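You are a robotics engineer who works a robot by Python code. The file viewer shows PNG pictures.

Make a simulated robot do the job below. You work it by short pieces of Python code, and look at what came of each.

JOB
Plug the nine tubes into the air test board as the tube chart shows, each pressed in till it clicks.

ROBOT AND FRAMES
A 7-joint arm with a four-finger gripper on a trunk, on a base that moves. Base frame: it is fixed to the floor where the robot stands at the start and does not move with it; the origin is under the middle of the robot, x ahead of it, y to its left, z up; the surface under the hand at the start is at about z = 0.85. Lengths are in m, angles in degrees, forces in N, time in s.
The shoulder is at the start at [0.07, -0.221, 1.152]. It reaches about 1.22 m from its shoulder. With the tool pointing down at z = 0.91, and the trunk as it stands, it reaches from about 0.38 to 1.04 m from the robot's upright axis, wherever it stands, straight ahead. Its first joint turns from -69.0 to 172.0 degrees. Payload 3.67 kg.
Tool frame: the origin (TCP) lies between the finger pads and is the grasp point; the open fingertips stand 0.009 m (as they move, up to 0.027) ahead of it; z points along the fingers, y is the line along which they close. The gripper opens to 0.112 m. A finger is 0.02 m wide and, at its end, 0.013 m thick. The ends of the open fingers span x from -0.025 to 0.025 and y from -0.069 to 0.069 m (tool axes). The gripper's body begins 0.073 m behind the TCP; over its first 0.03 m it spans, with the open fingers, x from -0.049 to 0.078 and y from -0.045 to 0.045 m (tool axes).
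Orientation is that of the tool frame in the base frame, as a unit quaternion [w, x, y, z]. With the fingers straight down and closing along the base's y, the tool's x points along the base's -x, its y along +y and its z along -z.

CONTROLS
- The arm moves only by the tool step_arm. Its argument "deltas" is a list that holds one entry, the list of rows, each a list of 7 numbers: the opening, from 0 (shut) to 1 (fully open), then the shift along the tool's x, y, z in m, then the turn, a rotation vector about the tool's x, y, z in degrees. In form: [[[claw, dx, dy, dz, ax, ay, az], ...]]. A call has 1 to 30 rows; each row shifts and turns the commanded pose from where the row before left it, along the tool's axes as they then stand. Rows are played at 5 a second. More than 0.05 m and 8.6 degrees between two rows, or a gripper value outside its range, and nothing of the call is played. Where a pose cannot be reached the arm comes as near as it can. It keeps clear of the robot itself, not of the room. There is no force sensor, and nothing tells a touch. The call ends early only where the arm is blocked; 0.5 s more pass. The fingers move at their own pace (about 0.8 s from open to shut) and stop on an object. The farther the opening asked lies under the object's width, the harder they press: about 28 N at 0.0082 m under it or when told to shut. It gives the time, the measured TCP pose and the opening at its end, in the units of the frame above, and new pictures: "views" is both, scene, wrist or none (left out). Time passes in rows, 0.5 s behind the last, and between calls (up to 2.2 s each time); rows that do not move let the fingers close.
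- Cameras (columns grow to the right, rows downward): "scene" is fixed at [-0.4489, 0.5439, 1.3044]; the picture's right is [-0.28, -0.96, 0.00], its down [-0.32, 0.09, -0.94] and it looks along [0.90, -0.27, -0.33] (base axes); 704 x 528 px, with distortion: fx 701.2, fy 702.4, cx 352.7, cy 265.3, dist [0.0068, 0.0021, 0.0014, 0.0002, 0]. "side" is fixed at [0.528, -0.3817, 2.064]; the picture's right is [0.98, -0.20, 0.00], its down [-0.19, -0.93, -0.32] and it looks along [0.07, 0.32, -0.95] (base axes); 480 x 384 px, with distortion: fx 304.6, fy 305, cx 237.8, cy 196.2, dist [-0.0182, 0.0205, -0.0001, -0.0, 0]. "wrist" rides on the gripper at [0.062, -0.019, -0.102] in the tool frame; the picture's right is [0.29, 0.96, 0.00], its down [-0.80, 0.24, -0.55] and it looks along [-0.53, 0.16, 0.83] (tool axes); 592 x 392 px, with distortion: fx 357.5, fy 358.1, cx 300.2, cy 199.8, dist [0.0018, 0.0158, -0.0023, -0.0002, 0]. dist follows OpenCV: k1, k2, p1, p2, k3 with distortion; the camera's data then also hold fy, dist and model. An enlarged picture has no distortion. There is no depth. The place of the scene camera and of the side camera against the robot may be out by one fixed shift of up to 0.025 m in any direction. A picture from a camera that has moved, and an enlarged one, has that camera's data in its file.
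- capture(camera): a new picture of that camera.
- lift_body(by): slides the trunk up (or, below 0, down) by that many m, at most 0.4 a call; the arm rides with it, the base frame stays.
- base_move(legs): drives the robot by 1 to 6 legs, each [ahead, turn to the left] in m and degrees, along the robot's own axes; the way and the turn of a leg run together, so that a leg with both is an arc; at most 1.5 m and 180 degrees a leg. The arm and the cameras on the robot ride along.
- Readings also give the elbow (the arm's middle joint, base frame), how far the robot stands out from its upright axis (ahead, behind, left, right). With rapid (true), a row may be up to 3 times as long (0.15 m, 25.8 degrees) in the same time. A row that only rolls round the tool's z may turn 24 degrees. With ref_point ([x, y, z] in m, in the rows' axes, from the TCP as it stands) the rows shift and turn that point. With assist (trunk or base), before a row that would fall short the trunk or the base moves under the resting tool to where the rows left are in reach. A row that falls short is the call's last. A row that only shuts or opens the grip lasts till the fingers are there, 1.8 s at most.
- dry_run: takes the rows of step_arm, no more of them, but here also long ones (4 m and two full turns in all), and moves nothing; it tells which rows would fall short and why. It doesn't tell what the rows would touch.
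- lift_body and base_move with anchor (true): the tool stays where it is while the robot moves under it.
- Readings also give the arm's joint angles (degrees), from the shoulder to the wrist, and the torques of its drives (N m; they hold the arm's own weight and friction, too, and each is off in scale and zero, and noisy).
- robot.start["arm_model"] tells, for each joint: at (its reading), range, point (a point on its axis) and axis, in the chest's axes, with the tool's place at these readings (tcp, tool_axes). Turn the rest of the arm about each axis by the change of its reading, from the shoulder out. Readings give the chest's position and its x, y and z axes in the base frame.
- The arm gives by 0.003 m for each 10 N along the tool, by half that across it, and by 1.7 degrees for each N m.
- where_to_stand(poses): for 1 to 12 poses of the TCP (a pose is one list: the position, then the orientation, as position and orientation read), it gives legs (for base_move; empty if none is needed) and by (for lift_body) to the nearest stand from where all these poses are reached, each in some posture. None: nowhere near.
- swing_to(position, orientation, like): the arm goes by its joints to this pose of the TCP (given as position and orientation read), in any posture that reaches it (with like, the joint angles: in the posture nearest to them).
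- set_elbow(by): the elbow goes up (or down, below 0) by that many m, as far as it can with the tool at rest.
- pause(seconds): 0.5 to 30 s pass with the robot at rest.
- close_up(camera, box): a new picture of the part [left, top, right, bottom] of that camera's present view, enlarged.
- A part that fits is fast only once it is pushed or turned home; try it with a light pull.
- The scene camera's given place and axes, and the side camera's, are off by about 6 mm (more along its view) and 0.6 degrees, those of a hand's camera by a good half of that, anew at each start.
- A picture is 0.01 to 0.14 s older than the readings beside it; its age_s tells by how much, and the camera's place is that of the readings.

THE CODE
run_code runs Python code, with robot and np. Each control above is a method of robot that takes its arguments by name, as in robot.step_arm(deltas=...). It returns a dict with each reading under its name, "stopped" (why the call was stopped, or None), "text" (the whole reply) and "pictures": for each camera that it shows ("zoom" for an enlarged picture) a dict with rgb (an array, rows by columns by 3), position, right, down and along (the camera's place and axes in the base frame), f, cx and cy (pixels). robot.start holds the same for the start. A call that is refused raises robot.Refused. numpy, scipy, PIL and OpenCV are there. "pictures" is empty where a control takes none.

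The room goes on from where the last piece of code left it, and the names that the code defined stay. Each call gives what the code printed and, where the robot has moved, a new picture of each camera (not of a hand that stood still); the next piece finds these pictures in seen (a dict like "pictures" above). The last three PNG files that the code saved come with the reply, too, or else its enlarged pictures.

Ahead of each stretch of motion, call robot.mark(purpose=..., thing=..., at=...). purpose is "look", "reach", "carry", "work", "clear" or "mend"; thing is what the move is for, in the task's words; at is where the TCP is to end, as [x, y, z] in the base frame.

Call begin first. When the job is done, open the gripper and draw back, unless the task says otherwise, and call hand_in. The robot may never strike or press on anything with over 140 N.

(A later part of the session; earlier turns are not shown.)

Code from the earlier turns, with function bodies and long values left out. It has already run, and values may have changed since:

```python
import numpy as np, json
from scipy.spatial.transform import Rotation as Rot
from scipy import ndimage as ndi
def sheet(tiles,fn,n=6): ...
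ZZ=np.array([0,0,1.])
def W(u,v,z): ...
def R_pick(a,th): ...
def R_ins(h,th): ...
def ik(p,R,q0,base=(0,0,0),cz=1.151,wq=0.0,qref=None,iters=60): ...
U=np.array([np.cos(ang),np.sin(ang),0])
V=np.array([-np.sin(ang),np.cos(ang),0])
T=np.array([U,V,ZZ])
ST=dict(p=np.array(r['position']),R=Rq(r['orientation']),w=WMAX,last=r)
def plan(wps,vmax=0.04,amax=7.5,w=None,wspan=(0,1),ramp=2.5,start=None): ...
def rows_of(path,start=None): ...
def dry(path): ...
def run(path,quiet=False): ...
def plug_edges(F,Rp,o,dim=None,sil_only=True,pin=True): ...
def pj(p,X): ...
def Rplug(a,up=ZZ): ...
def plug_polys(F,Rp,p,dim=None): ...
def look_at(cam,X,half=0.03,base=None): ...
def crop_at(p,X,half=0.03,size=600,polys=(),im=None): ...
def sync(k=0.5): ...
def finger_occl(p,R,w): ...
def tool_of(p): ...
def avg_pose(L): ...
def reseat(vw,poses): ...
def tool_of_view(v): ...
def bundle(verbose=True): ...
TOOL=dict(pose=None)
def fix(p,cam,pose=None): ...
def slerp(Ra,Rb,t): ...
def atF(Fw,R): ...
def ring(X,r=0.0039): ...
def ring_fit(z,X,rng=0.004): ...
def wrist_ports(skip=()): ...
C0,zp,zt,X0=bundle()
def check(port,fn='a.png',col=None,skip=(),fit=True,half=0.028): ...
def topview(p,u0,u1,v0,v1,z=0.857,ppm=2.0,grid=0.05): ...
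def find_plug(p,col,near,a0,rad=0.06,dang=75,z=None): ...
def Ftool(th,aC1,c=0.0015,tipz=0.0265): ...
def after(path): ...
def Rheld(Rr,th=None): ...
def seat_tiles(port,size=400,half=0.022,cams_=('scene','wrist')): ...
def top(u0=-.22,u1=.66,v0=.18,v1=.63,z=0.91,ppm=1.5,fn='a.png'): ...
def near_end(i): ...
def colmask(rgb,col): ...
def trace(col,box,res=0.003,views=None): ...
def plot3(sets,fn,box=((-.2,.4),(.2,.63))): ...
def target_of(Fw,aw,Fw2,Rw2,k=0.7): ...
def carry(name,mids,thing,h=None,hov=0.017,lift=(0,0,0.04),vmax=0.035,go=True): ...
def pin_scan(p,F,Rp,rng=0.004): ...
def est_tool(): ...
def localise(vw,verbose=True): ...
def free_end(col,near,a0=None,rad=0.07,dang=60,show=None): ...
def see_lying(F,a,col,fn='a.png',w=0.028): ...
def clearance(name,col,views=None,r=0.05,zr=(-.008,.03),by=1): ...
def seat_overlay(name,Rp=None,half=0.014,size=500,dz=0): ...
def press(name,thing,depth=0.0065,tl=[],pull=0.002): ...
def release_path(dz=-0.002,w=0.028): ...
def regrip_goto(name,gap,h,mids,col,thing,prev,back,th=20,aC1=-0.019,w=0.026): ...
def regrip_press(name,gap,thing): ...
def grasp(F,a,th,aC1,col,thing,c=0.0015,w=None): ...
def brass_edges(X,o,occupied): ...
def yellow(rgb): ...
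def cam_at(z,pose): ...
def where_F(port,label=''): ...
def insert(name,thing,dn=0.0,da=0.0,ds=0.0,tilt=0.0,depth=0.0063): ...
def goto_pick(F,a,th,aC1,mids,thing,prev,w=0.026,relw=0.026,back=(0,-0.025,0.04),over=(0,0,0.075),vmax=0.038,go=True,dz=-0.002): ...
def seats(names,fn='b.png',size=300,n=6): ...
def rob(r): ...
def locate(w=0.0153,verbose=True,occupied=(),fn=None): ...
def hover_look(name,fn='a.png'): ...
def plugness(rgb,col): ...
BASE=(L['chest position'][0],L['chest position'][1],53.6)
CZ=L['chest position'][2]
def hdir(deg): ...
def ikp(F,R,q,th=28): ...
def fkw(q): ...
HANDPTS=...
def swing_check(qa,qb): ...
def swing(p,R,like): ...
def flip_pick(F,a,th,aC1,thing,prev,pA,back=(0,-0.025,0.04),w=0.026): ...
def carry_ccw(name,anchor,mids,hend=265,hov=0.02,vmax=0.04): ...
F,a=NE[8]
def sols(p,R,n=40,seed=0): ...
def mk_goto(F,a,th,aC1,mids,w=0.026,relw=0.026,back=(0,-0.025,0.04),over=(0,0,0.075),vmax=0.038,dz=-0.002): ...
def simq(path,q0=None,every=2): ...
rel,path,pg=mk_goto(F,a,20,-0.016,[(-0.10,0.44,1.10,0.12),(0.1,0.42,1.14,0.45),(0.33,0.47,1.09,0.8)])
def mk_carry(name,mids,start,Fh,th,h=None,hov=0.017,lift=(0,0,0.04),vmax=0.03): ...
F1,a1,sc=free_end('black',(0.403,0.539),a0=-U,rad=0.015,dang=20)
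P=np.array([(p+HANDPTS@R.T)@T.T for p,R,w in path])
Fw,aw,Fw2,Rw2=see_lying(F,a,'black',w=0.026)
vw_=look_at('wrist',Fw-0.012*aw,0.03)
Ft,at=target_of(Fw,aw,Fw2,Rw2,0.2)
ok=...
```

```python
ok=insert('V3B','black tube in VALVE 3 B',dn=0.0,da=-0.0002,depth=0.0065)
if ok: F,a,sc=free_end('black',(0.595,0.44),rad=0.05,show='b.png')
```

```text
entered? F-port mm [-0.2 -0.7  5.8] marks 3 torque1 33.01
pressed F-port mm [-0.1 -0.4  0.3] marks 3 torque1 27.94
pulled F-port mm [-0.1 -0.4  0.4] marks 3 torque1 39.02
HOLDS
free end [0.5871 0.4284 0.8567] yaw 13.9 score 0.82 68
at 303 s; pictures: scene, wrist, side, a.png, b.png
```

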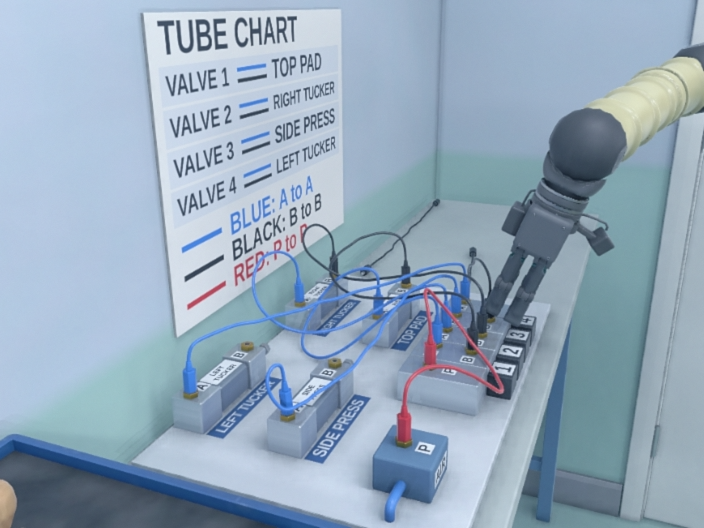

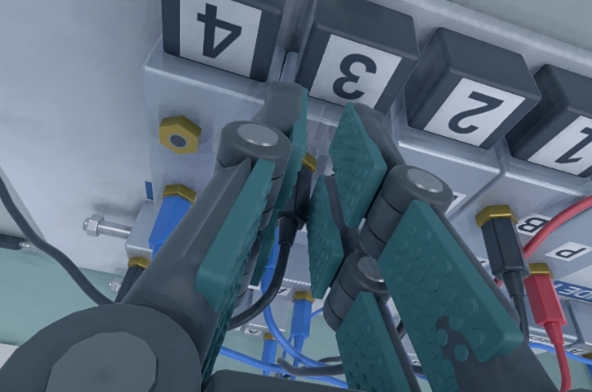

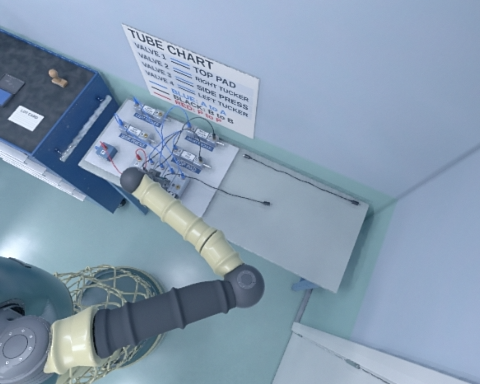

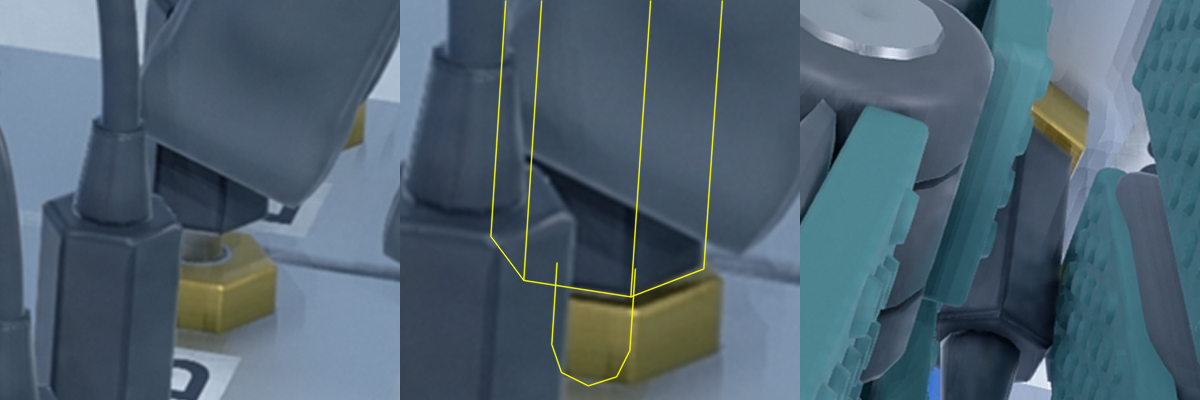

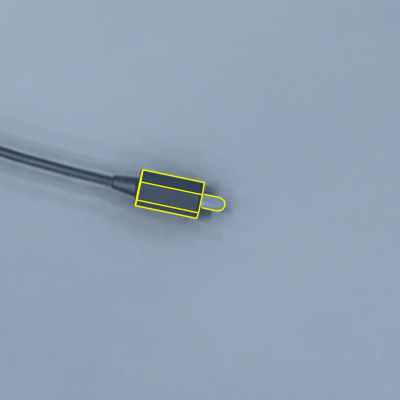

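```python
Rg=R_pick(a,28); pg=F-Rg@Ftool(28,-0.015); pre=pg+0.022*ZZ-0.003*a; q=T@pre
rel=release_path(w=0.026); p1,R1,_=after(rel)
pA=W(0.23,0.255,1.07); pB=W(q[0]-0.02,0.39,1.02)
qa,e,_=ik(pA,R1,ST['last']['joint angles'],BASE,CZ,iters=8)
for q0 in ([120,37,18,100,66,80,144],[100,55,50,100,35,80,144],[85,60,75,100,5,85,144]):
    qb,e2,el=ik(pB,Rg,q0,BASE,CZ,iters=8); print(np.round(qa),np.round(qb),round(e2,4),np.round(T@el,2)); swing_check(qa,qb)
    qg,e3,el=ik(pg,Rg,qb,BASE,CZ,iters=8); print('  at pick',np.round(qg))
```

```text
[  82.   60.   97.  134.   68.   88. -104.] [123.  35.  17. 108.  62.  84. 150.] 0.0 [0.54 0.11 1.5 ]
[[0.23, 0.25, 1.07, 0.29, 1.03], [0.23, 0.28, 1.01, 0.32, 0.98], [0.26, 0.3, 0.97, 0.34, 0.93], [0.33, 0.33, 0.95, 0.4, 0.91], [0.42, 0.36, 0.96, 0.43, 0.91], [0.54, 0.39, 1.01, 0.43, 0.98]] max v 0.44 min z 0.903
  at pick [108.  32.  19.  95.  59.  78. 153.]
[  82.   60.   97.  134.   68.   88. -104.] [107.  54.  47. 108.  46. 103. 136.] 0.0 [0.65 0.06 1.37]
[[0.23, 0.25, 1.07, 0.29, 1.03], [0.27, 0.29, 1.03, 0.34, 1.0], [0.33, 0.32, 1.01, 0.37, 0.97], [0.39, 0.35, 1.0, 0.42, 0.96], [0.46, 0.37, 1.0, 0.44, 0.95], [0.54, 0.39, 1.01, 0.43, 0.98]] max v 0.446 min z 0.95
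  at pick [ 95.  48.  46.  95.  43.  94. 141.]
[  82.   60.   97.  134.   68.   88. -104.] [ 87.  60.  74. 108.  33. 112. 125.] 0.0 [0.68 0.03 1.27]
[[0.23, 0.25, 1.07, 0.29, 1.03], [0.29, 0.3, 1.04, 0.35, 1.0], [0.35, 0.34, 1.03, 0.38, 0.98], [0.41, 0.36, 1.02, 0.42, 0.97], [0.48, 0.38, 1.01, 0.45, 0.96], [0.54, 0.39, 1.01, 0.43, 0.98]] max v 0.449 min z 0.964
  at pick [ 78.  55.  71.  95.  30. 102. 130.]
at 303 s; pictures: none, as the robot has not moved
```

```python
def roll_interp(R1,Rg,sign=+1):
    z1,z2=R1[:,2],Rg[:,2]; ax=np.cross(z1,z2); an=np.arctan2(np.linalg.norm(ax),z1@z2); ax=ax/np.linalg.norm(ax)
    Rr=(Rot.from_rotvec(an*ax).as_matrix()@R1).T@Rg; roll=np.arctan2(Rr[1,0],Rr[0,0])
    if roll*sign<0: roll+=sign*2*np.pi
    return (lambda fr,ft:Rot.from_rotvec(ft*an*ax).as_matrix()@R1@Rot.from_rotvec([0,0,fr*roll]).as_matrix()),np.degrees(roll),np.degrees(an)
def mk_roll_pick(F,a,th,aC1,mids,w=0.026,back=(0,-0.025,0.04),over=(-0.004,-0.004,0.055),vmax=0.035):
    Rg=R_pick(a,th); pg=F-Rg@Ftool(th,aC1); pre=pg+0.022*ZZ-0.003*a
    rel=release_path(w=w); p1,R1,_=after(rel); Rf,ro,an=roll_interp(R1,Rg); print('roll',round(ro),'tilt',round(an))
    wps=[(p1+W(*back),R1)]+[(W(*m[:3]),Rf(m[3],m[4])) for m in mids]+[(pre+W(*over),Rf(.97,.98)),(pre,Rg)]
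    path=plan(wps,vmax=vmax,amax=8.3,start=after(rel),w=w)
    P=np.array([(p+HANDPTS@R.T)@T.T for p,R,w in path]); print(len(path),'max v',P[...,1].max().round(3),'min z per row',P[...,2].min(1).round(2)[::3])
    t=dry(rel+path); print(t); return rel,path,pg,'every' in t
rel,path,pg,okp=mk_roll_pick(F,a,28,-0.015,[(0.21,0.245,1.04,0.08,0.05),(0.33,0.28,1.07,0.36,0.35),(0.46,0.35,1.04,0.68,0.7)])
Q=simq(path,every=3)
```

```text
roll 244 tilt 59
35 max v 0.465 min z per row [0.91 0.99 1.02 1.02 1.03 1.02 1.02 1.   0.99 0.97 0.94 0.88]
every row is in reach
0 [0.17 0.28 0.95] [  73.   52.   91.  128.   55.   83. -100.] 0.0
3 [0.19 0.25 1.03] [ 77.  55.  96. 134.  61.  90. -87.] 0.0
6 [0.24 0.25 1.05] [ 77.  59.  99. 136.  60.  96. -66.] 0.0
9 [0.28 0.26 1.07] [ 76.  60. 101. 135.  58. 101. -46.] 0.0
12 [0.32 0.28 1.07] [ 75.  61. 103. 132.  57. 106. -26.] 0.0
15 [0.36 0.29 1.07] [ 73.  63. 104. 130.  51. 108.  -7.] 0.0
18 [0.4  0.32 1.06] [ 70.  63. 105. 127.  44. 110.  12.] 0.0
21 [0.44 0.34 1.05] [ 67.  63. 106. 121.  38. 113.  32.] 0.0
24 [0.48 0.36 1.03] [ 63.  62. 108. 117.  32. 113.  51.] 0.0
27 [0.52 0.39 1.01] [ 60.  61. 110. 111.  24. 112.  71.] 0.0
30 [0.55 0.41 0.98] [ 55.  59. 112. 104.  16. 112.  92.] 0.0
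33 [0.56 0.42 0.92] [ 50.  55. 113.  98.  11. 110. 109.] 0.0
34 [0.56 0.42 0.91] [ 49.  54. 113.  97.  10. 110. 111.] 0.0
at 303 s; pictures: scene, wrist, side
```

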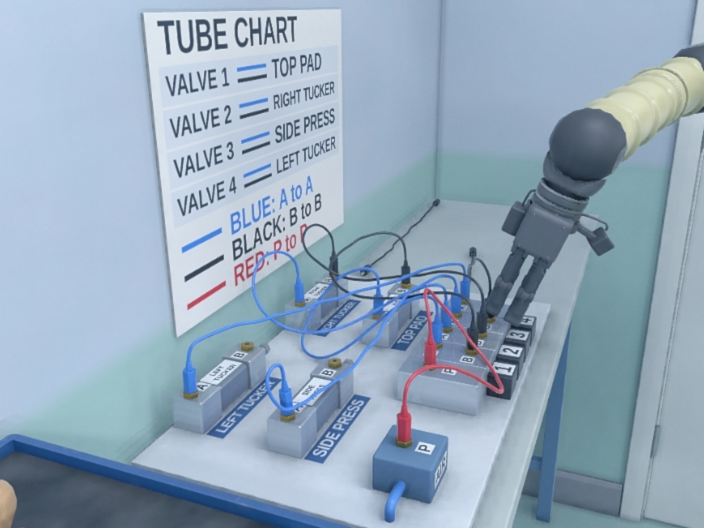

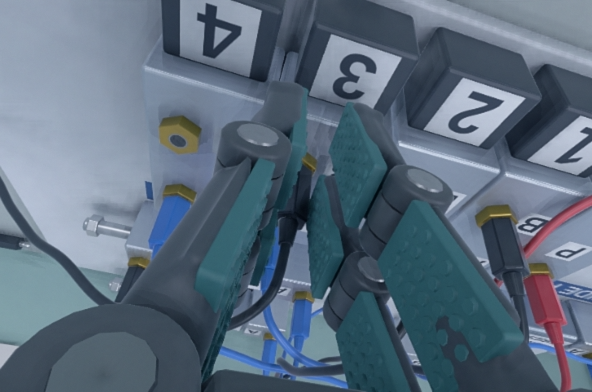

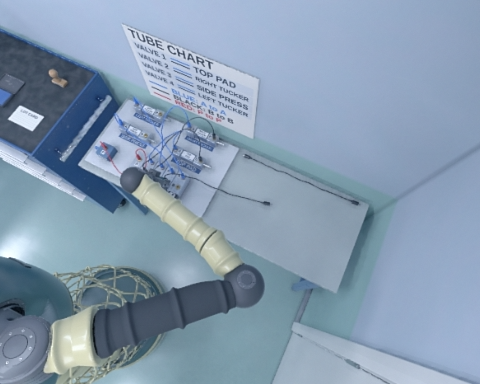

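```python
assert okp
robot.mark(purpose='clear',thing='black tube in VALVE 3 B',at=list(path[4][0])); run(rel+path[:5],True)
robot.mark(purpose='reach',thing='black tube, free end for SIDE PRESS B',at=list(pg)); run(path[5:])
Fw,aw,Fw2,Rw2=see_lying(F,a,'black',w=0.026)
vw_=look_at('wrist',Fw-0.012*aw,0.03)
sheet([crop_at(vw_,Fw-0.012*aw,0.028,500,polys=plug_polys(Fw,Rplug(aw),vw_)),crop_at(vw_,Fw-0.012*aw,0.028,500,polys=plug_polys(Fw2,Rw2,vw_))],'b.png',2)
```

```text
n 30 t 312.0 tcp [0.5589 0.4226 0.909 ] d_mm [0.5 1.4 1.3] d_deg [ 0.03 -0.11 -0.05] w 0.0262 q [55.8, 55.9, 104.9, 97.0, 14.5, 108.9, 114.6] 
edges [38] median mm 0.029 inl 0.97
plug [0.5856 0.4276 0.8567] yaw 13.7 shift mm [-1.5 -0.7  0. ] | free fit [0.5872 0.4274 0.8539] [ 0.9721  0.2327 -0.0295]
at 312 s; pictures: scene, wrist, side, a.png, b.png
```

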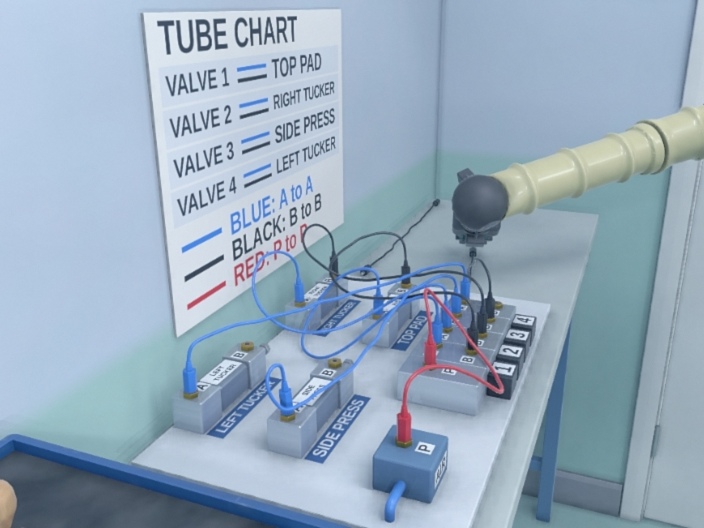

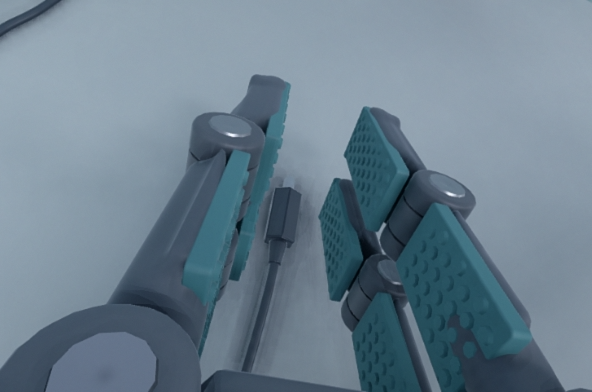

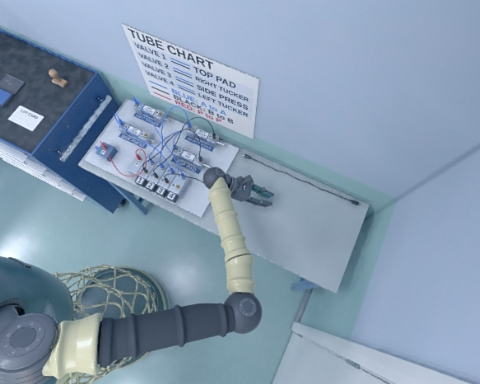

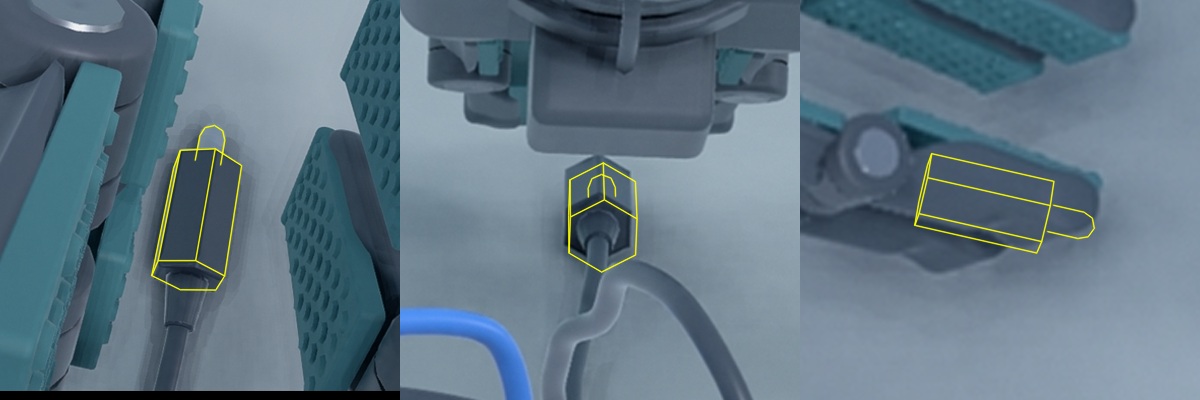

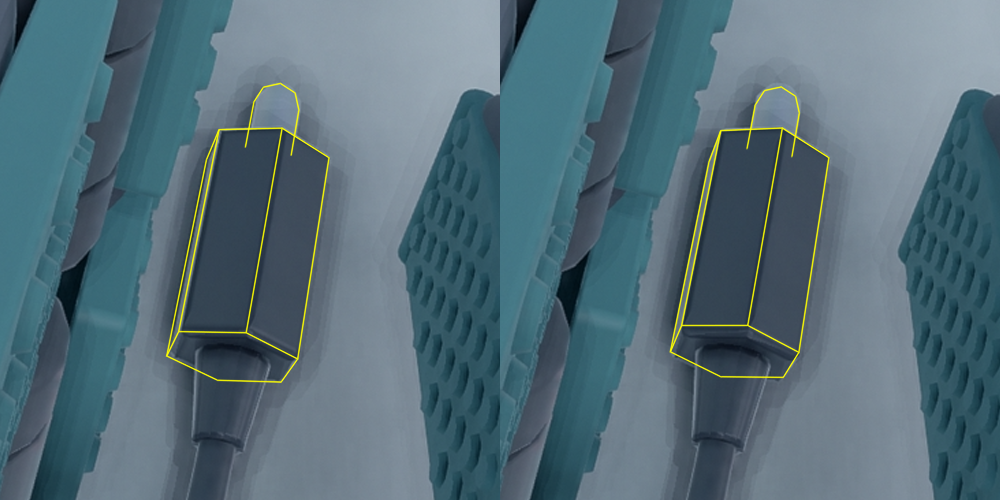

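```python
p=top(-.22,.32,.26,.63,z=0.93,ppm=2.2,fn='a.png')
vs=[look_at('scene',X0['SP_B']+0.02*ZZ,0.1),look_at('side',X0['SP_B']+0.02*ZZ,0.1)]
sheet([crop_at(v,X0['SP_B']+0.02*ZZ,0.1,600) for v in vs],'b.png',2)
clearance('SP_B','blue',views=vs,r=0.07,zr=(-0.04,0.09),by=0)
```

```text
u -50 v -70.0 69.0 z -40.0 79.0
u -45 v -70.0 69.0 z -40.0 82.0
u -40 v -70.0 69.0 z -40.0 89.0
u -35 v -70.0 69.0 z -40.0 89.0
u -30 v -70.0 69.0 z -40.0 89.0
u -25 v -70.0 69.0 z -40.0 89.0
u -20 v -70.0 69.0 z -40.0 89.0
u -15 v -70.0 69.0 z -40.0 89.0
u -10 v -70.0 69.0 z -40.0 89.0
u -5 v -70.0 69.0 z -40.0 89.0
u 0 v -70.0 69.0 z -40.0 89.0
u 5 v -70.0 64.0 z 8.0 89.0
u 10 v -70.0 65.0 z 11.0 89.0
u 15 v -69.0 63.0 z -1.0 86.0
u 20 v -70.0 58.0 z -10.0 85.0
u 25 v -68.0 58.0 z -15.0 83.0
u 30 v -69.0 63.0 z -19.0 81.0
u 35 v -70.0 69.0 z -22.0 80.0
u 40 v -70.0 64.0 z -25.0 78.0
u 45 v -69.0 69.0 z -28.0 79.0
at 312 s; pictures: a.png, b.png
```

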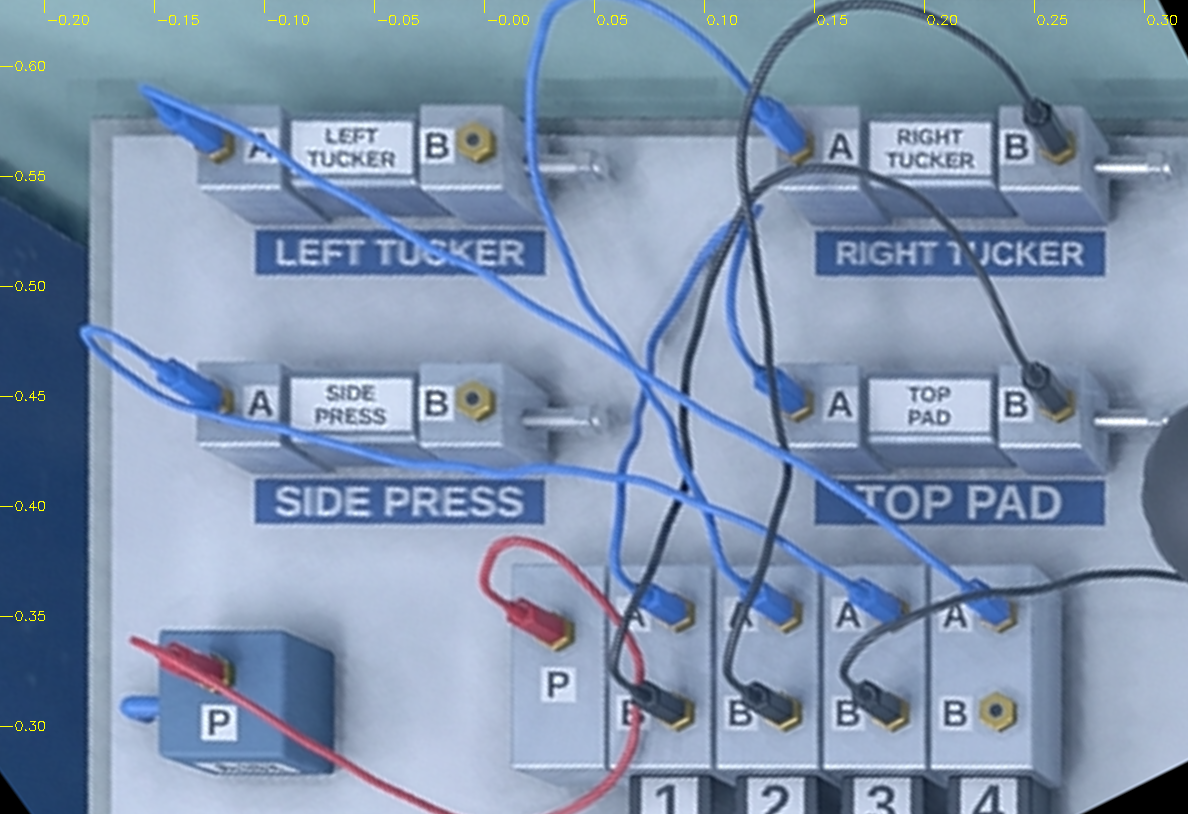

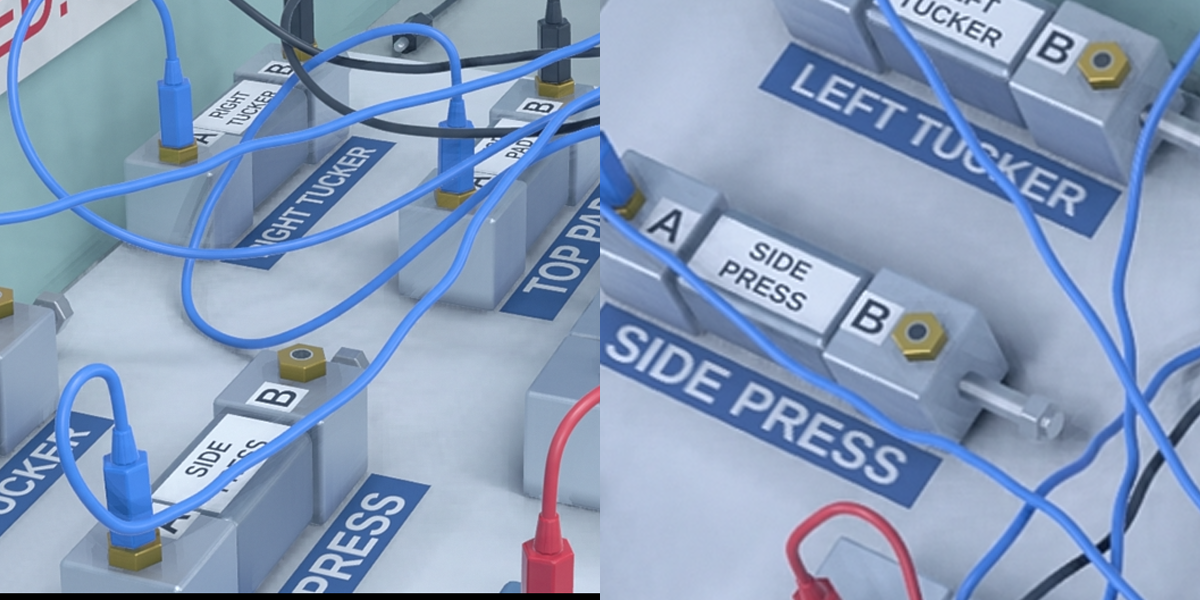

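```python
def strict(rgb,col):
    r,g,b=[rgb[...,i].astype(float) for i in range(3)]
    if col=='blue': return (b-r>88)&(b>165)
    if col=='black': return (r<85)&(g<92)&(b<112)&(b-r<38)
def slices(col,us,vr,zr,views,res=0.001,minn=4):
    ms=[strict(p['rgb'],col) for p in views]; out={}
    for u in us:
        vv,zz=np.meshgrid(np.arange(*vr,res),np.arange(*zr,res),indexing='ij'); g=np.stack([np.full(vv.size,u),vv.ravel(),zz.ravel()],1); ok=np.ones(len(g),bool)
        for p,m in zip(views,ms):
            uv=np.round(pj(p,g@T)).astype(int); ins=(uv[:,0]>=0)&(uv[:,1]>=0)&(uv[:,0]<m.shape[1])&(uv[:,1]<m.shape[0]); ok&=ins; ok[ins]&=m[uv[ins,1],uv[ins,0]]
        lab,n=ndi.label(ok.reshape(vv.shape)); L=[]
        for k in range(1,n+1):
            mk=lab==k
            if mk.sum()>=minn: L.append((round(vv[mk].mean(),3),round(zz[mk].mean(),3),int(mk.sum())))
        out[u]=L; print('u',round(u,3),[(float(a),float(b),c) for a,b,c in L])
    return out
vs=[look_at('scene',W(-0.01,0.48,0.94),0.14),look_at('side',W(-0.01,0.48,0.94),0.16)]
_=slices('blue',np.arange(-0.08,0.061,0.01),(0.39,0.62),(0.865,1.05),vs)
```

```text
u -0.08 [(0.413, 1.024, 12), (0.415, 1.047, 10), (0.419, 0.986, 14), (0.425, 1.018, 50), (0.427, 0.954, 18), (0.434, 0.915, 31), (0.55, 0.967, 22)]
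u -0.07 [(0.408, 1.049, 10), (0.417, 1.02, 65), (0.417, 0.985, 18), (0.42, 1.042, 21), (0.424, 0.953, 15), (0.432, 0.914, 30), (0.529, 1.026, 114), (0.543, 0.966, 23)]
u -0.06 [(0.402, 1.047, 8), (0.407, 1.022, 16), (0.414, 1.044, 41), (0.416, 0.983, 18), (0.422, 0.954, 23), (0.428, 0.916, 31), (0.523, 1.042, 69), (0.535, 0.965, 21), (0.535, 0.995, 53)]
u -0.05 [(0.405, 1.043, 46), (0.405, 1.02, 14), (0.414, 0.982, 17), (0.419, 0.955, 24), (0.426, 0.917, 34), (0.516, 1.047, 55), (0.529, 0.967, 52)]
u -0.04 [(0.399, 1.037, 15), (0.404, 1.017, 15), (0.411, 0.982, 21), (0.416, 0.957, 26), (0.423, 0.919, 41), (0.518, 1.045, 14), (0.525, 0.961, 52), (0.531, 0.894, 50), (0.536, 0.868, 31), (0.535, 0.88, 5)]
u -0.03 [(0.399, 1.028, 23), (0.403, 1.015, 13), (0.408, 0.982, 19), (0.412, 0.959, 28), (0.422, 0.922, 61), (0.428, 0.91, 4), (0.513, 1.041, 15), (0.518, 0.964, 27), (0.519, 0.948, 22), (0.526, 0.894, 30)]
u -0.02 [(0.401, 1.009, 71), (0.405, 0.986, 71), (0.41, 0.961, 29), (0.421, 0.923, 63), (0.506, 1.03, 25), (0.512, 0.963, 23), (0.514, 0.941, 25), (0.523, 0.867, 15)]
u -0.01 [(0.397, 1.012, 14), (0.403, 0.983, 80), (0.401, 0.997, 7), (0.408, 0.961, 28), (0.419, 0.927, 45), (0.504, 0.989, 156), (0.506, 0.963, 22), (0.51, 0.935, 21)]
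u -0.0 [(0.395, 1.01, 15), (0.403, 0.977, 43), (0.408, 0.96, 33), (0.416, 0.93, 37), (0.5, 0.963, 26), (0.506, 0.922, 139), (0.553, 0.871, 34)]
u 0.01 [(0.393, 1.009, 18), (0.401, 0.98, 21), (0.407, 0.96, 28), (0.412, 0.937, 89), (0.407, 0.968, 4), (0.42, 0.922, 4), (0.497, 0.957, 71), (0.499, 0.926, 25), (0.501, 0.893, 14)]
u 0.02 [(0.392, 1.006, 18), (0.401, 0.978, 23), (0.412, 0.941, 191), (0.491, 0.968, 58), (0.493, 0.923, 23), (0.497, 0.886, 13), (0.56, 0.925, 196)]
u 0.03 [(0.393, 1.004, 19), (0.399, 0.978, 22), (0.412, 0.944, 188), (0.484, 0.981, 28), (0.484, 0.963, 22), (0.488, 0.92, 23), (0.491, 0.883, 20), (0.501, 0.88, 19), (0.518, 0.915, 68), (0.538, 0.938, 44), (0.587, 0.945, 36)]
u 0.04 [(0.392, 1.003, 18), (0.4, 0.975, 31), (0.41, 0.949, 79), (0.416, 0.935, 4), (0.418, 0.93, 7), (0.456, 0.872, 26), (0.476, 0.99, 17), (0.477, 0.963, 22), (0.482, 0.919, 21), (0.486, 0.882, 33), (0.496, 0.914, 26), (0.513, 0.937, 32), (0.518, 0.944, 32), (0.531, 0.958, 126), (0.598, 0.957, 36)]
u 0.05 [(0.391, 1.0, 15), (0.404, 0.97, 18), (0.409, 0.95, 58), (0.439, 0.897, 53), (0.469, 0.993, 21), (0.472, 0.963, 18), (0.482, 0.882, 82), (0.476, 0.919, 21), (0.485, 0.915, 23), (0.503, 0.953, 62), (0.504, 0.87, 33), (0.537, 0.982, 43), (0.603, 0.968, 32)]
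u 0.06 [(0.394, 0.997, 24), (0.403, 0.969, 23), (0.407, 0.953, 38), (0.426, 0.921, 31), (0.449, 0.911, 30), (0.452, 0.879, 23), (0.461, 0.899, 23), (0.463, 0.995, 17), (0.467, 0.963, 22), (0.471, 0.92, 33), (0.471, 0.889, 22), (0.481, 0.956, 31), (0.495, 0.971, 20), (0.527, 0.865, 10), (0.551, 1.001, 44), (0.604, 0.977, 52), (0.618, 1.046, 13)]
at 312 s; pictures: 2030_zoom.png, 2032_zoom.png
```

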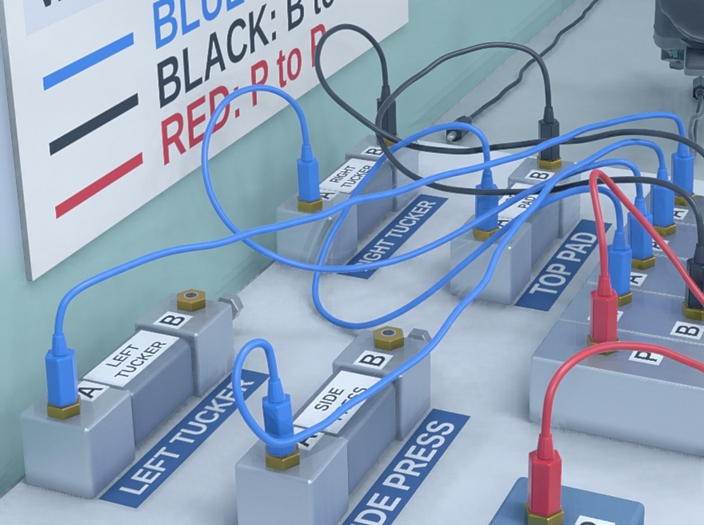

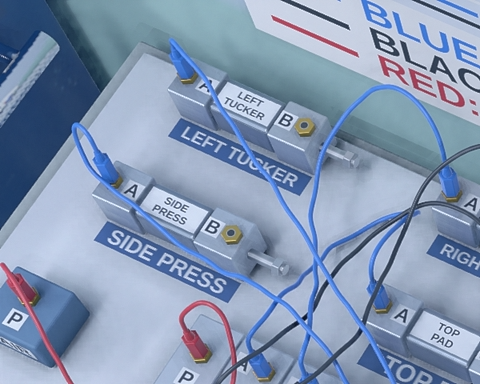

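```python
Ft,at=target_of(Fw,aw,Fw2,Rw2,0.5)
grasp(Ft,at,28,-0.015,'black','black tube, free end for SIDE PRESS B',w=0.022)
path,okp=carry_ccw('SP_B','V3B',[(0.545,0.415,1.0,.35,18),(0.45,0.405,1.125,.8,55),(0.29,0.415,1.19,1,125),(0.12,0.45,1.18,1,195),(0.005,0.47,1.09,1,247),(-0.021,0.472,0.975,1,258),(-0.02,0.470,0.931,1,258)],hend=258,hov=0.017)
Q=simq(path,every=4)
```

```text
n 5 t 313.6 tcp [0.5632 0.4229 0.8856] d_mm [2.7 1.9 1.2] d_deg [0.01 0.06 0.08] w 0.0153 q [54.8, 55.3, 104.1, 95.4, 14.1, 107.3, 115.9] 
42 span [0.4  0.37 0.36 0.36 0.35 0.34 0.33 0.32 0.31 0.3  0.31 0.31 0.29 0.26] max 0.396 max v 0.581
every row is in reach
0 [0.56 0.42 0.9 ] [ 55.  55. 105.  96.  15. 108. 116.] 0.0
4 [0.54 0.41 1.02] [ 60.  62. 119. 103.  44. 107. 106.] 0.0
8 [0.51 0.42 1.11] [ 66.  61. 126.  98.  70. 109.  83.] 0.0
12 [0.45 0.42 1.17] [ 73.  55. 125.  88.  90. 115.  63.] 12.1
16 [0.37 0.43 1.2 ] [ 94.  48.  96.  83. 102. 115.  39.] 17.6
20 [0.28 0.44 1.22] [107.  37.  76.  81. 109. 115.  12.] 9.0
24 [0.19 0.44 1.21] [108.  29.  75.  85. 101. 114. -11.] 0.0
28 [0.11 0.44 1.21] [108.  24.  76.  90.  92. 108. -34.] 0.0
32 [0.04 0.44 1.18] [107.  22.  77.  96.  82.  98. -56.] 0.0
36 [-0.01  0.44  1.1 ] [102.  22.  75. 101.  72.  83. -76.] 0.0
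40 [-0.03  0.44  0.96] [ 94.  20.  69. 100.  61.  74. -78.] 0.0
41 [-0.02  0.43  0.95] [ 94.  21.  69. 101.  60.  74. -77.] 0.0
at 314 s; pictures: scene, wrist, side
```

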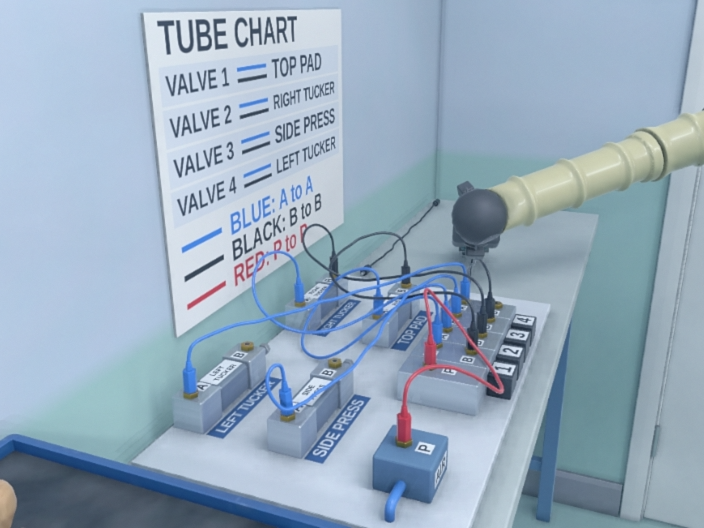

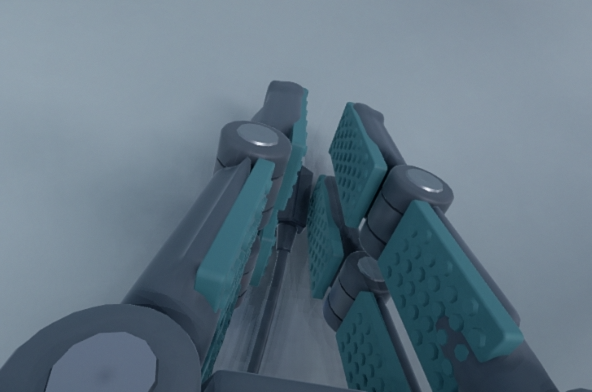

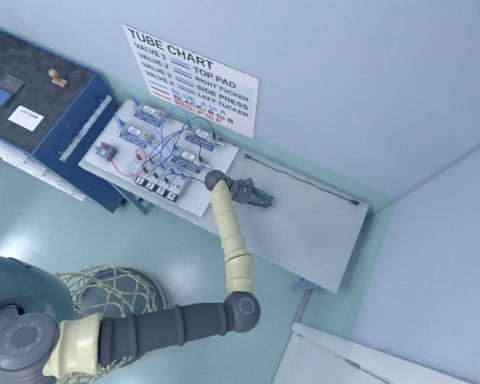

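```python
path,okp=carry_ccw('SP_B','V3B',[(0.545,0.42,1.0,.33,20),(0.45,0.425,1.125,.62,60),(0.29,0.44,1.19,.72,130),(0.12,0.46,1.18,.85,200),(0.005,0.47,1.09,.98,248),(-0.021,0.472,0.975,1,258),(-0.02,0.470,0.931,1,258)],hend=258,hov=0.017)
Q=simq(path,every=3)
```

```text
40 span [0.4  0.37 0.36 0.35 0.35 0.34 0.33 0.32 0.31 0.31 0.31 0.3  0.27 0.24] max 0.396 max v 0.546
every row is in reach
0 [0.56 0.42 0.9 ] [ 55.  55. 105.  96.  15. 108. 116.] 0.0
3 [0.54 0.42 1.  ] [ 59.  61. 115. 103.  35. 107. 107.] 0.0
6 [0.52 0.42 1.08] [ 64.  63. 122. 104.  56. 105.  91.] 0.0
9 [0.47 0.43 1.15] [ 69.  60. 126.  99.  71. 107.  71.] 0.0
12 [0.42 0.44 1.18] [ 73.  55. 126.  96.  78. 111.  51.] 0.0
15 [0.36 0.45 1.21] [ 77.  49. 124.  94.  81. 115.  32.] 0.0
18 [0.3  0.45 1.23] [ 82.  44. 118.  92.  85. 115.  13.] 3.2
21 [0.23 0.45 1.23] [ 87.  39. 112.  91.  86. 115.  -6.] 2.2
24 [0.17 0.45 1.22] [ 89.  34. 107.  91.  84. 115. -25.] 0.3
27 [0.11 0.45 1.21] [ 91.  29. 104.  91.  81. 114. -45.] 0.0
30 [0.05 0.45 1.19] [ 91.  25. 100.  95.  74. 109. -63.] 0.0
33 [-0.    0.44  1.13] [ 89.  24.  95.  99.  65.  99. -79.] 0.0
36 [-0.03  0.44  1.02] [ 84.  23.  89. 100.  56.  89. -86.] 0.0
39 [-0.02  0.43  0.95] [ 80.  23.  86. 101.  51.  86. -85.] 0.0
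at 314 s; pictures: scene, wrist, side
```

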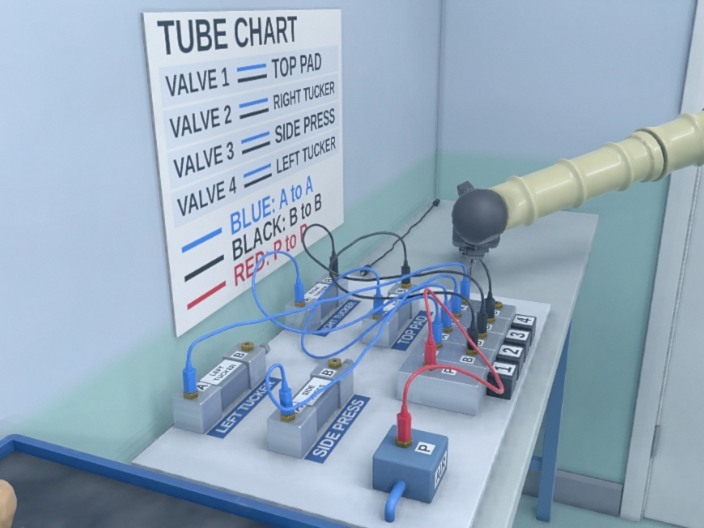

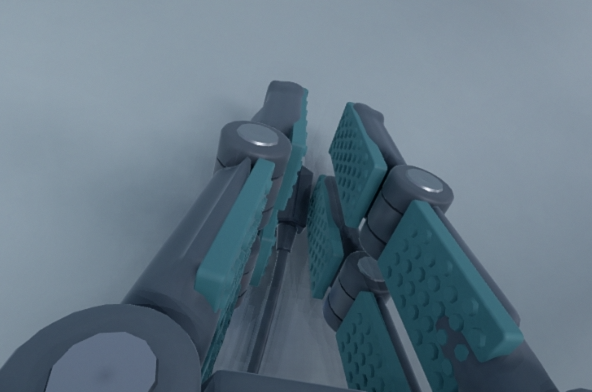

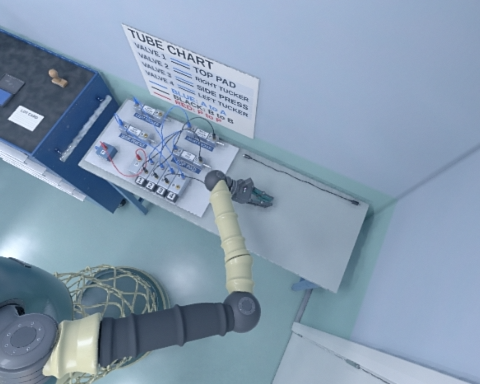

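```python
Ri=R_ins(hdir(258),28); pend=atF(X0['SP_B']+0.017*ZZ,Ri)[0]
robot.mark(purpose='carry',thing='black tube, to SIDE PRESS B',at=list(pend))
run(path[:29])
seg=plan([(path[31][0],path[31][1]),(path[33][0],path[33][1]),atF(W(-0.021,0.472,0.985),Ri)],vmax=0.035,amax=8.2,ramp=1.5)
run(seg)
```

```text
n 29 t 319.9 tcp [0.0879 0.4525 1.2085] d_mm [-1.   0.2 -1.7] d_deg [ 0.03 -0.21 -0.23] w 0.0153 q [106.2, 27.7, 82.0, 91.5, 92.1, 99.1, -50.4] 
n 10 t 322.4 tcp [-0.0264  0.4439  1.0119] d_mm [0.7 0.3 0.2] d_deg [-0.05 -0.2   0.25] w 0.0153 q [96.6, 21.2, 72.4, 100.4, 64.6, 76.8, -81.1]
at 322 s; pictures: scene, wrist, side
```

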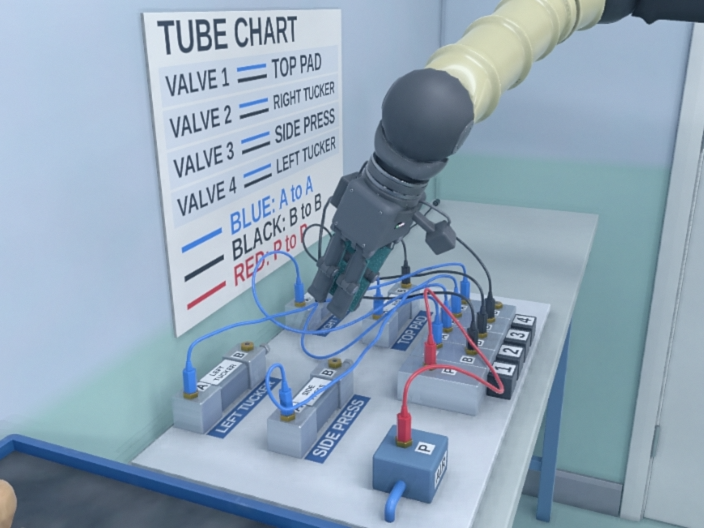

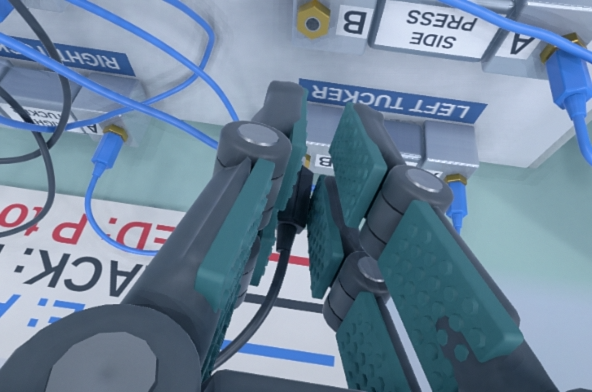

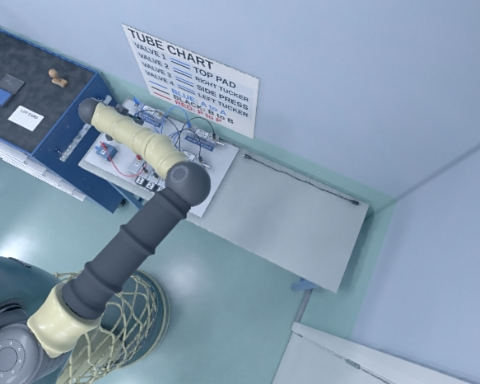

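```python
run(plan([atF(W(-0.020,0.471,0.932),Ri),atF(W(-0.0195,0.467,0.926),Ri),atF(X0['SP_B']+0.017*ZZ,Ri)],vmax=0.014,ramp=1.3))
dn=hover_look('SP_B')
```

```text
n 7 t 324.2 tcp [-0.0229  0.4312  0.9494] d_mm [ 0.8  2.3 -2.3] d_deg [ 0.08 -0.22  0.03] w 0.0153 q [92.6, 21.0, 69.8, 100.9, 59.6, 74.7, -77.7] 
holes [] outlines {'SP_B': 10, 'SP_A': 9} shift [-0.4  1.  -1. ] sd [0.27 0.5  0.44]
hand says F-port mm [-0.3  1.3 15.5]
pin scan dn mm -0.0
at 324 s; pictures: scene, wrist, side, a.png
```

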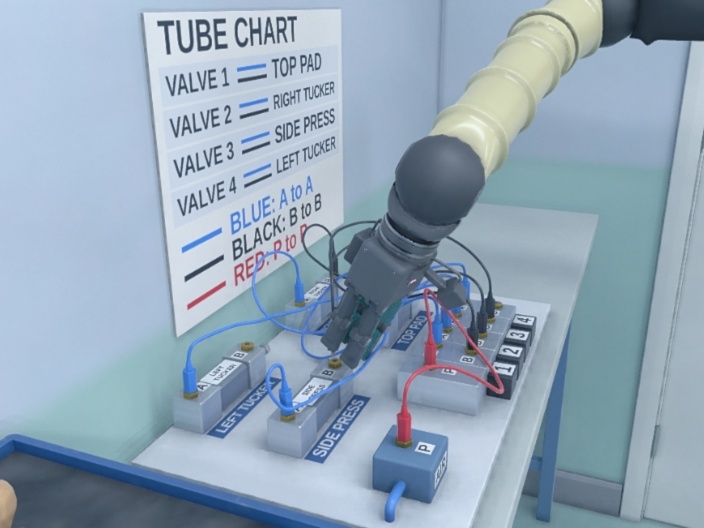

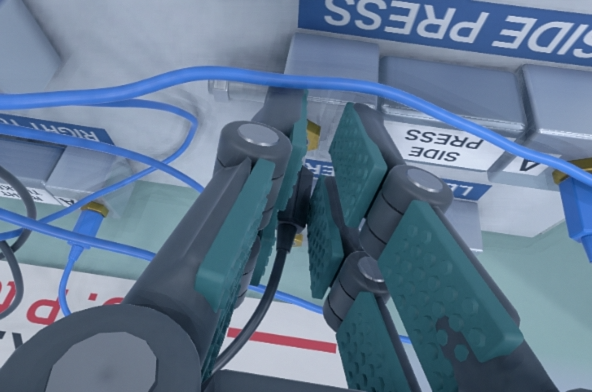

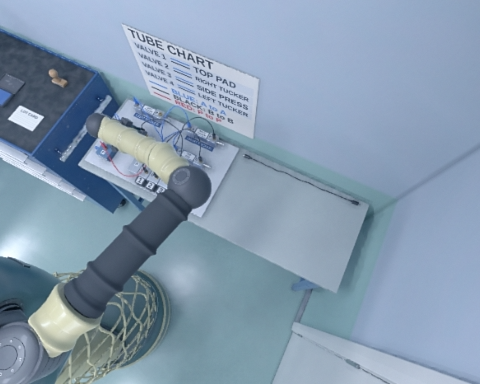

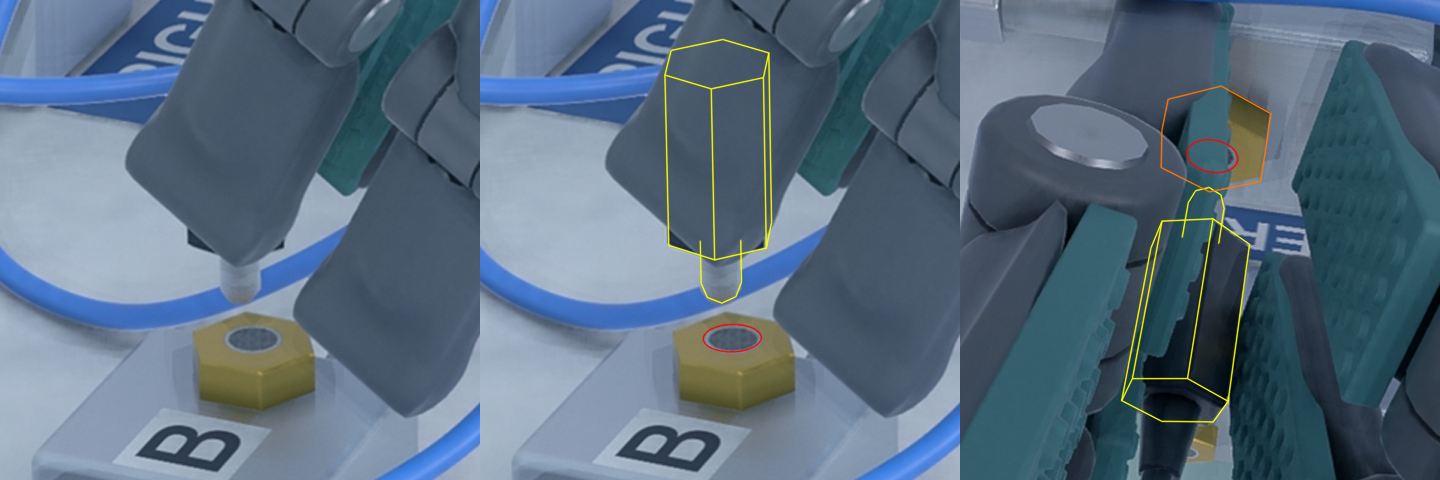

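```python
ok=insert('SP_B','black tube in SIDE PRESS B',dn=0.0,da=0.0002,depth=0.0065)
```

```text
entered? F-port mm [0.3 0.4 6.4] marks 3 torque1 45.87
pressed F-port mm [ 0.2  0.4 -0.4] marks 3 torque1 40.54
pulled F-port mm [ 0.2  0.4 -0.3] marks 3 torque1 53.17
HOLDS
at 327 s; pictures: scene, wrist, side, a.png
```

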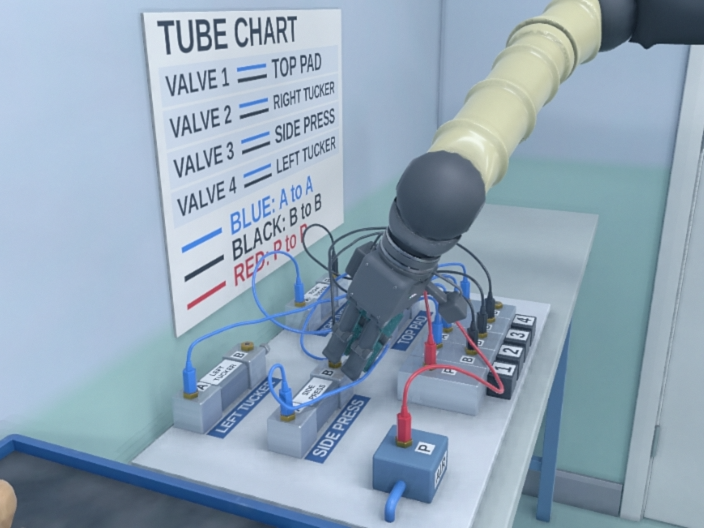

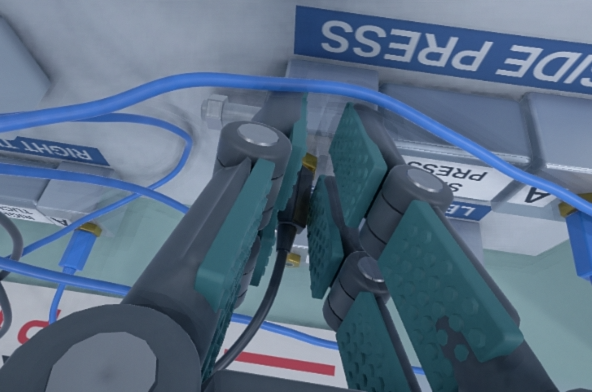

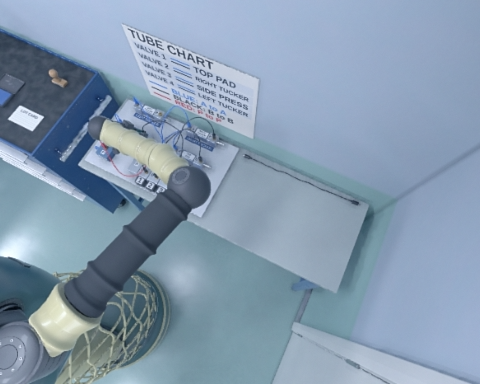

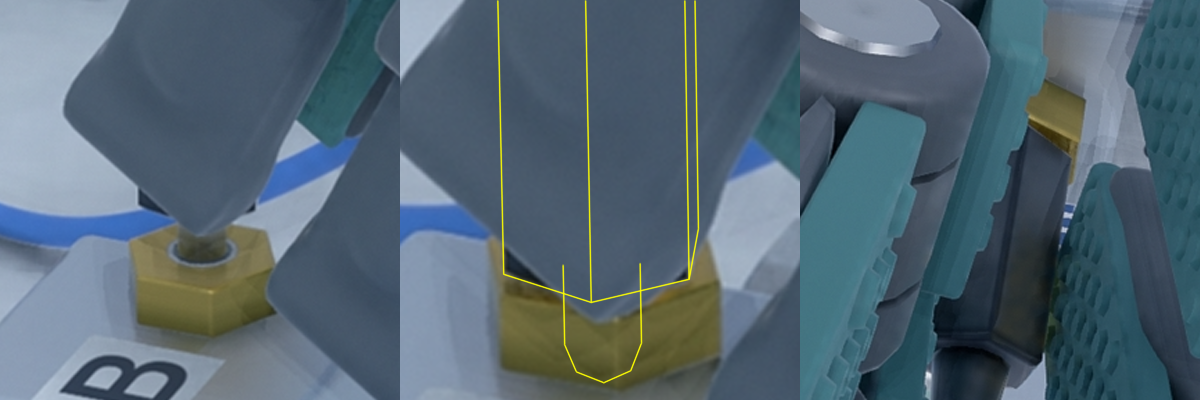

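```python
F9,a9,sc=free_end('black',(0.396,0.5825),a0=-U,rad=0.015,dang=20,show='a.png')
y9=np.degrees(np.arctan2(a9@V,a9@U))%360
a8=hdir(171.5); F8=F9-0.018*a9+0.018*a8
mids=[(-0.02,0.36,1.11,0.08),(0.13,0.38,1.17,0.4),(0.34,0.48,1.10,0.82)]
rel,path,pg=mk_goto(F8,a8,20,-0.016,mids,back=(-0.004,-0.018,0.04),over=(0,-0.008,0.07))
P=np.array([(p+HANDPTS@R.T)@T.T for p,R,w in path+[(pg,path[-1][1],0)]]); print(y9,len(path),'max v',P[...,1].max(1).round(3)[-8:])
Fh=Ftool(20,-0.016); Rg=path[-1][1]
cp=mk_carry('V4B',[(0.385,0.43,0.95,0.4),(0.335,0.335,0.945,0.88),(0.275,0.302,0.933,1.0)],(pg,Rg,0.0),Fh,20,lift=(0,-0.008,0.04))
full=path[1::2]+[path[-1]]+[(pg-0.003*ZZ,Rg,0.0)]+cp[1::2]+[cp[-1]]
print(len(full)); print(robot.dry_run(deltas=[rows_of(full[:30])])['text'])
Q=simq(path+[(pg,Rg,0)],every=3)
```

```text
free end [0.3956 0.5823 0.8567] yaw -178.9 score 0.47 65
181.0604887219408 26 max v [0.563 0.581 0.597 0.608 0.615 0.618 0.619 0.619]
27
every row is in reach
0 [-0.03  0.42  0.94] [ 93.  21.  69. 101.  59.  74. -77.] 0.0
3 [-0.03  0.38  1.04] [ 98.  24.  74. 108.  67.  79. -74.] 0.0
6 [-0.01  0.36  1.13] [101.  29.  82. 111.  80.  80. -72.] 0.0
9 [0.09 0.37 1.17] [ 98.  43.  89. 111.  93.  75. -73.] 0.0
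12 [0.18 0.4  1.16] [ 93.  55.  93. 106. 108.  70. -77.] 0.0
15 [0.28 0.44 1.13] [ 85.  60.  97.  95. 124.  66. -84.] 0.0
18 [0.36 0.5  1.09] [ 77.  60. 100.  79. 140.  67. -91.] 0.0
21 [0.42 0.56 1.01] [ 71.  53. 101.  59. 149.  74. -98.] 0.0
24 [0.43 0.58 0.92] [  65.   45.  103.   43.  154.   78. -104.] 0.0
26 [0.43 0.58 0.88] [  63.   43.  103.   39.  155.   79. -106.] 0.0
at 327 s; pictures: scene, wrist, side, a.png
```

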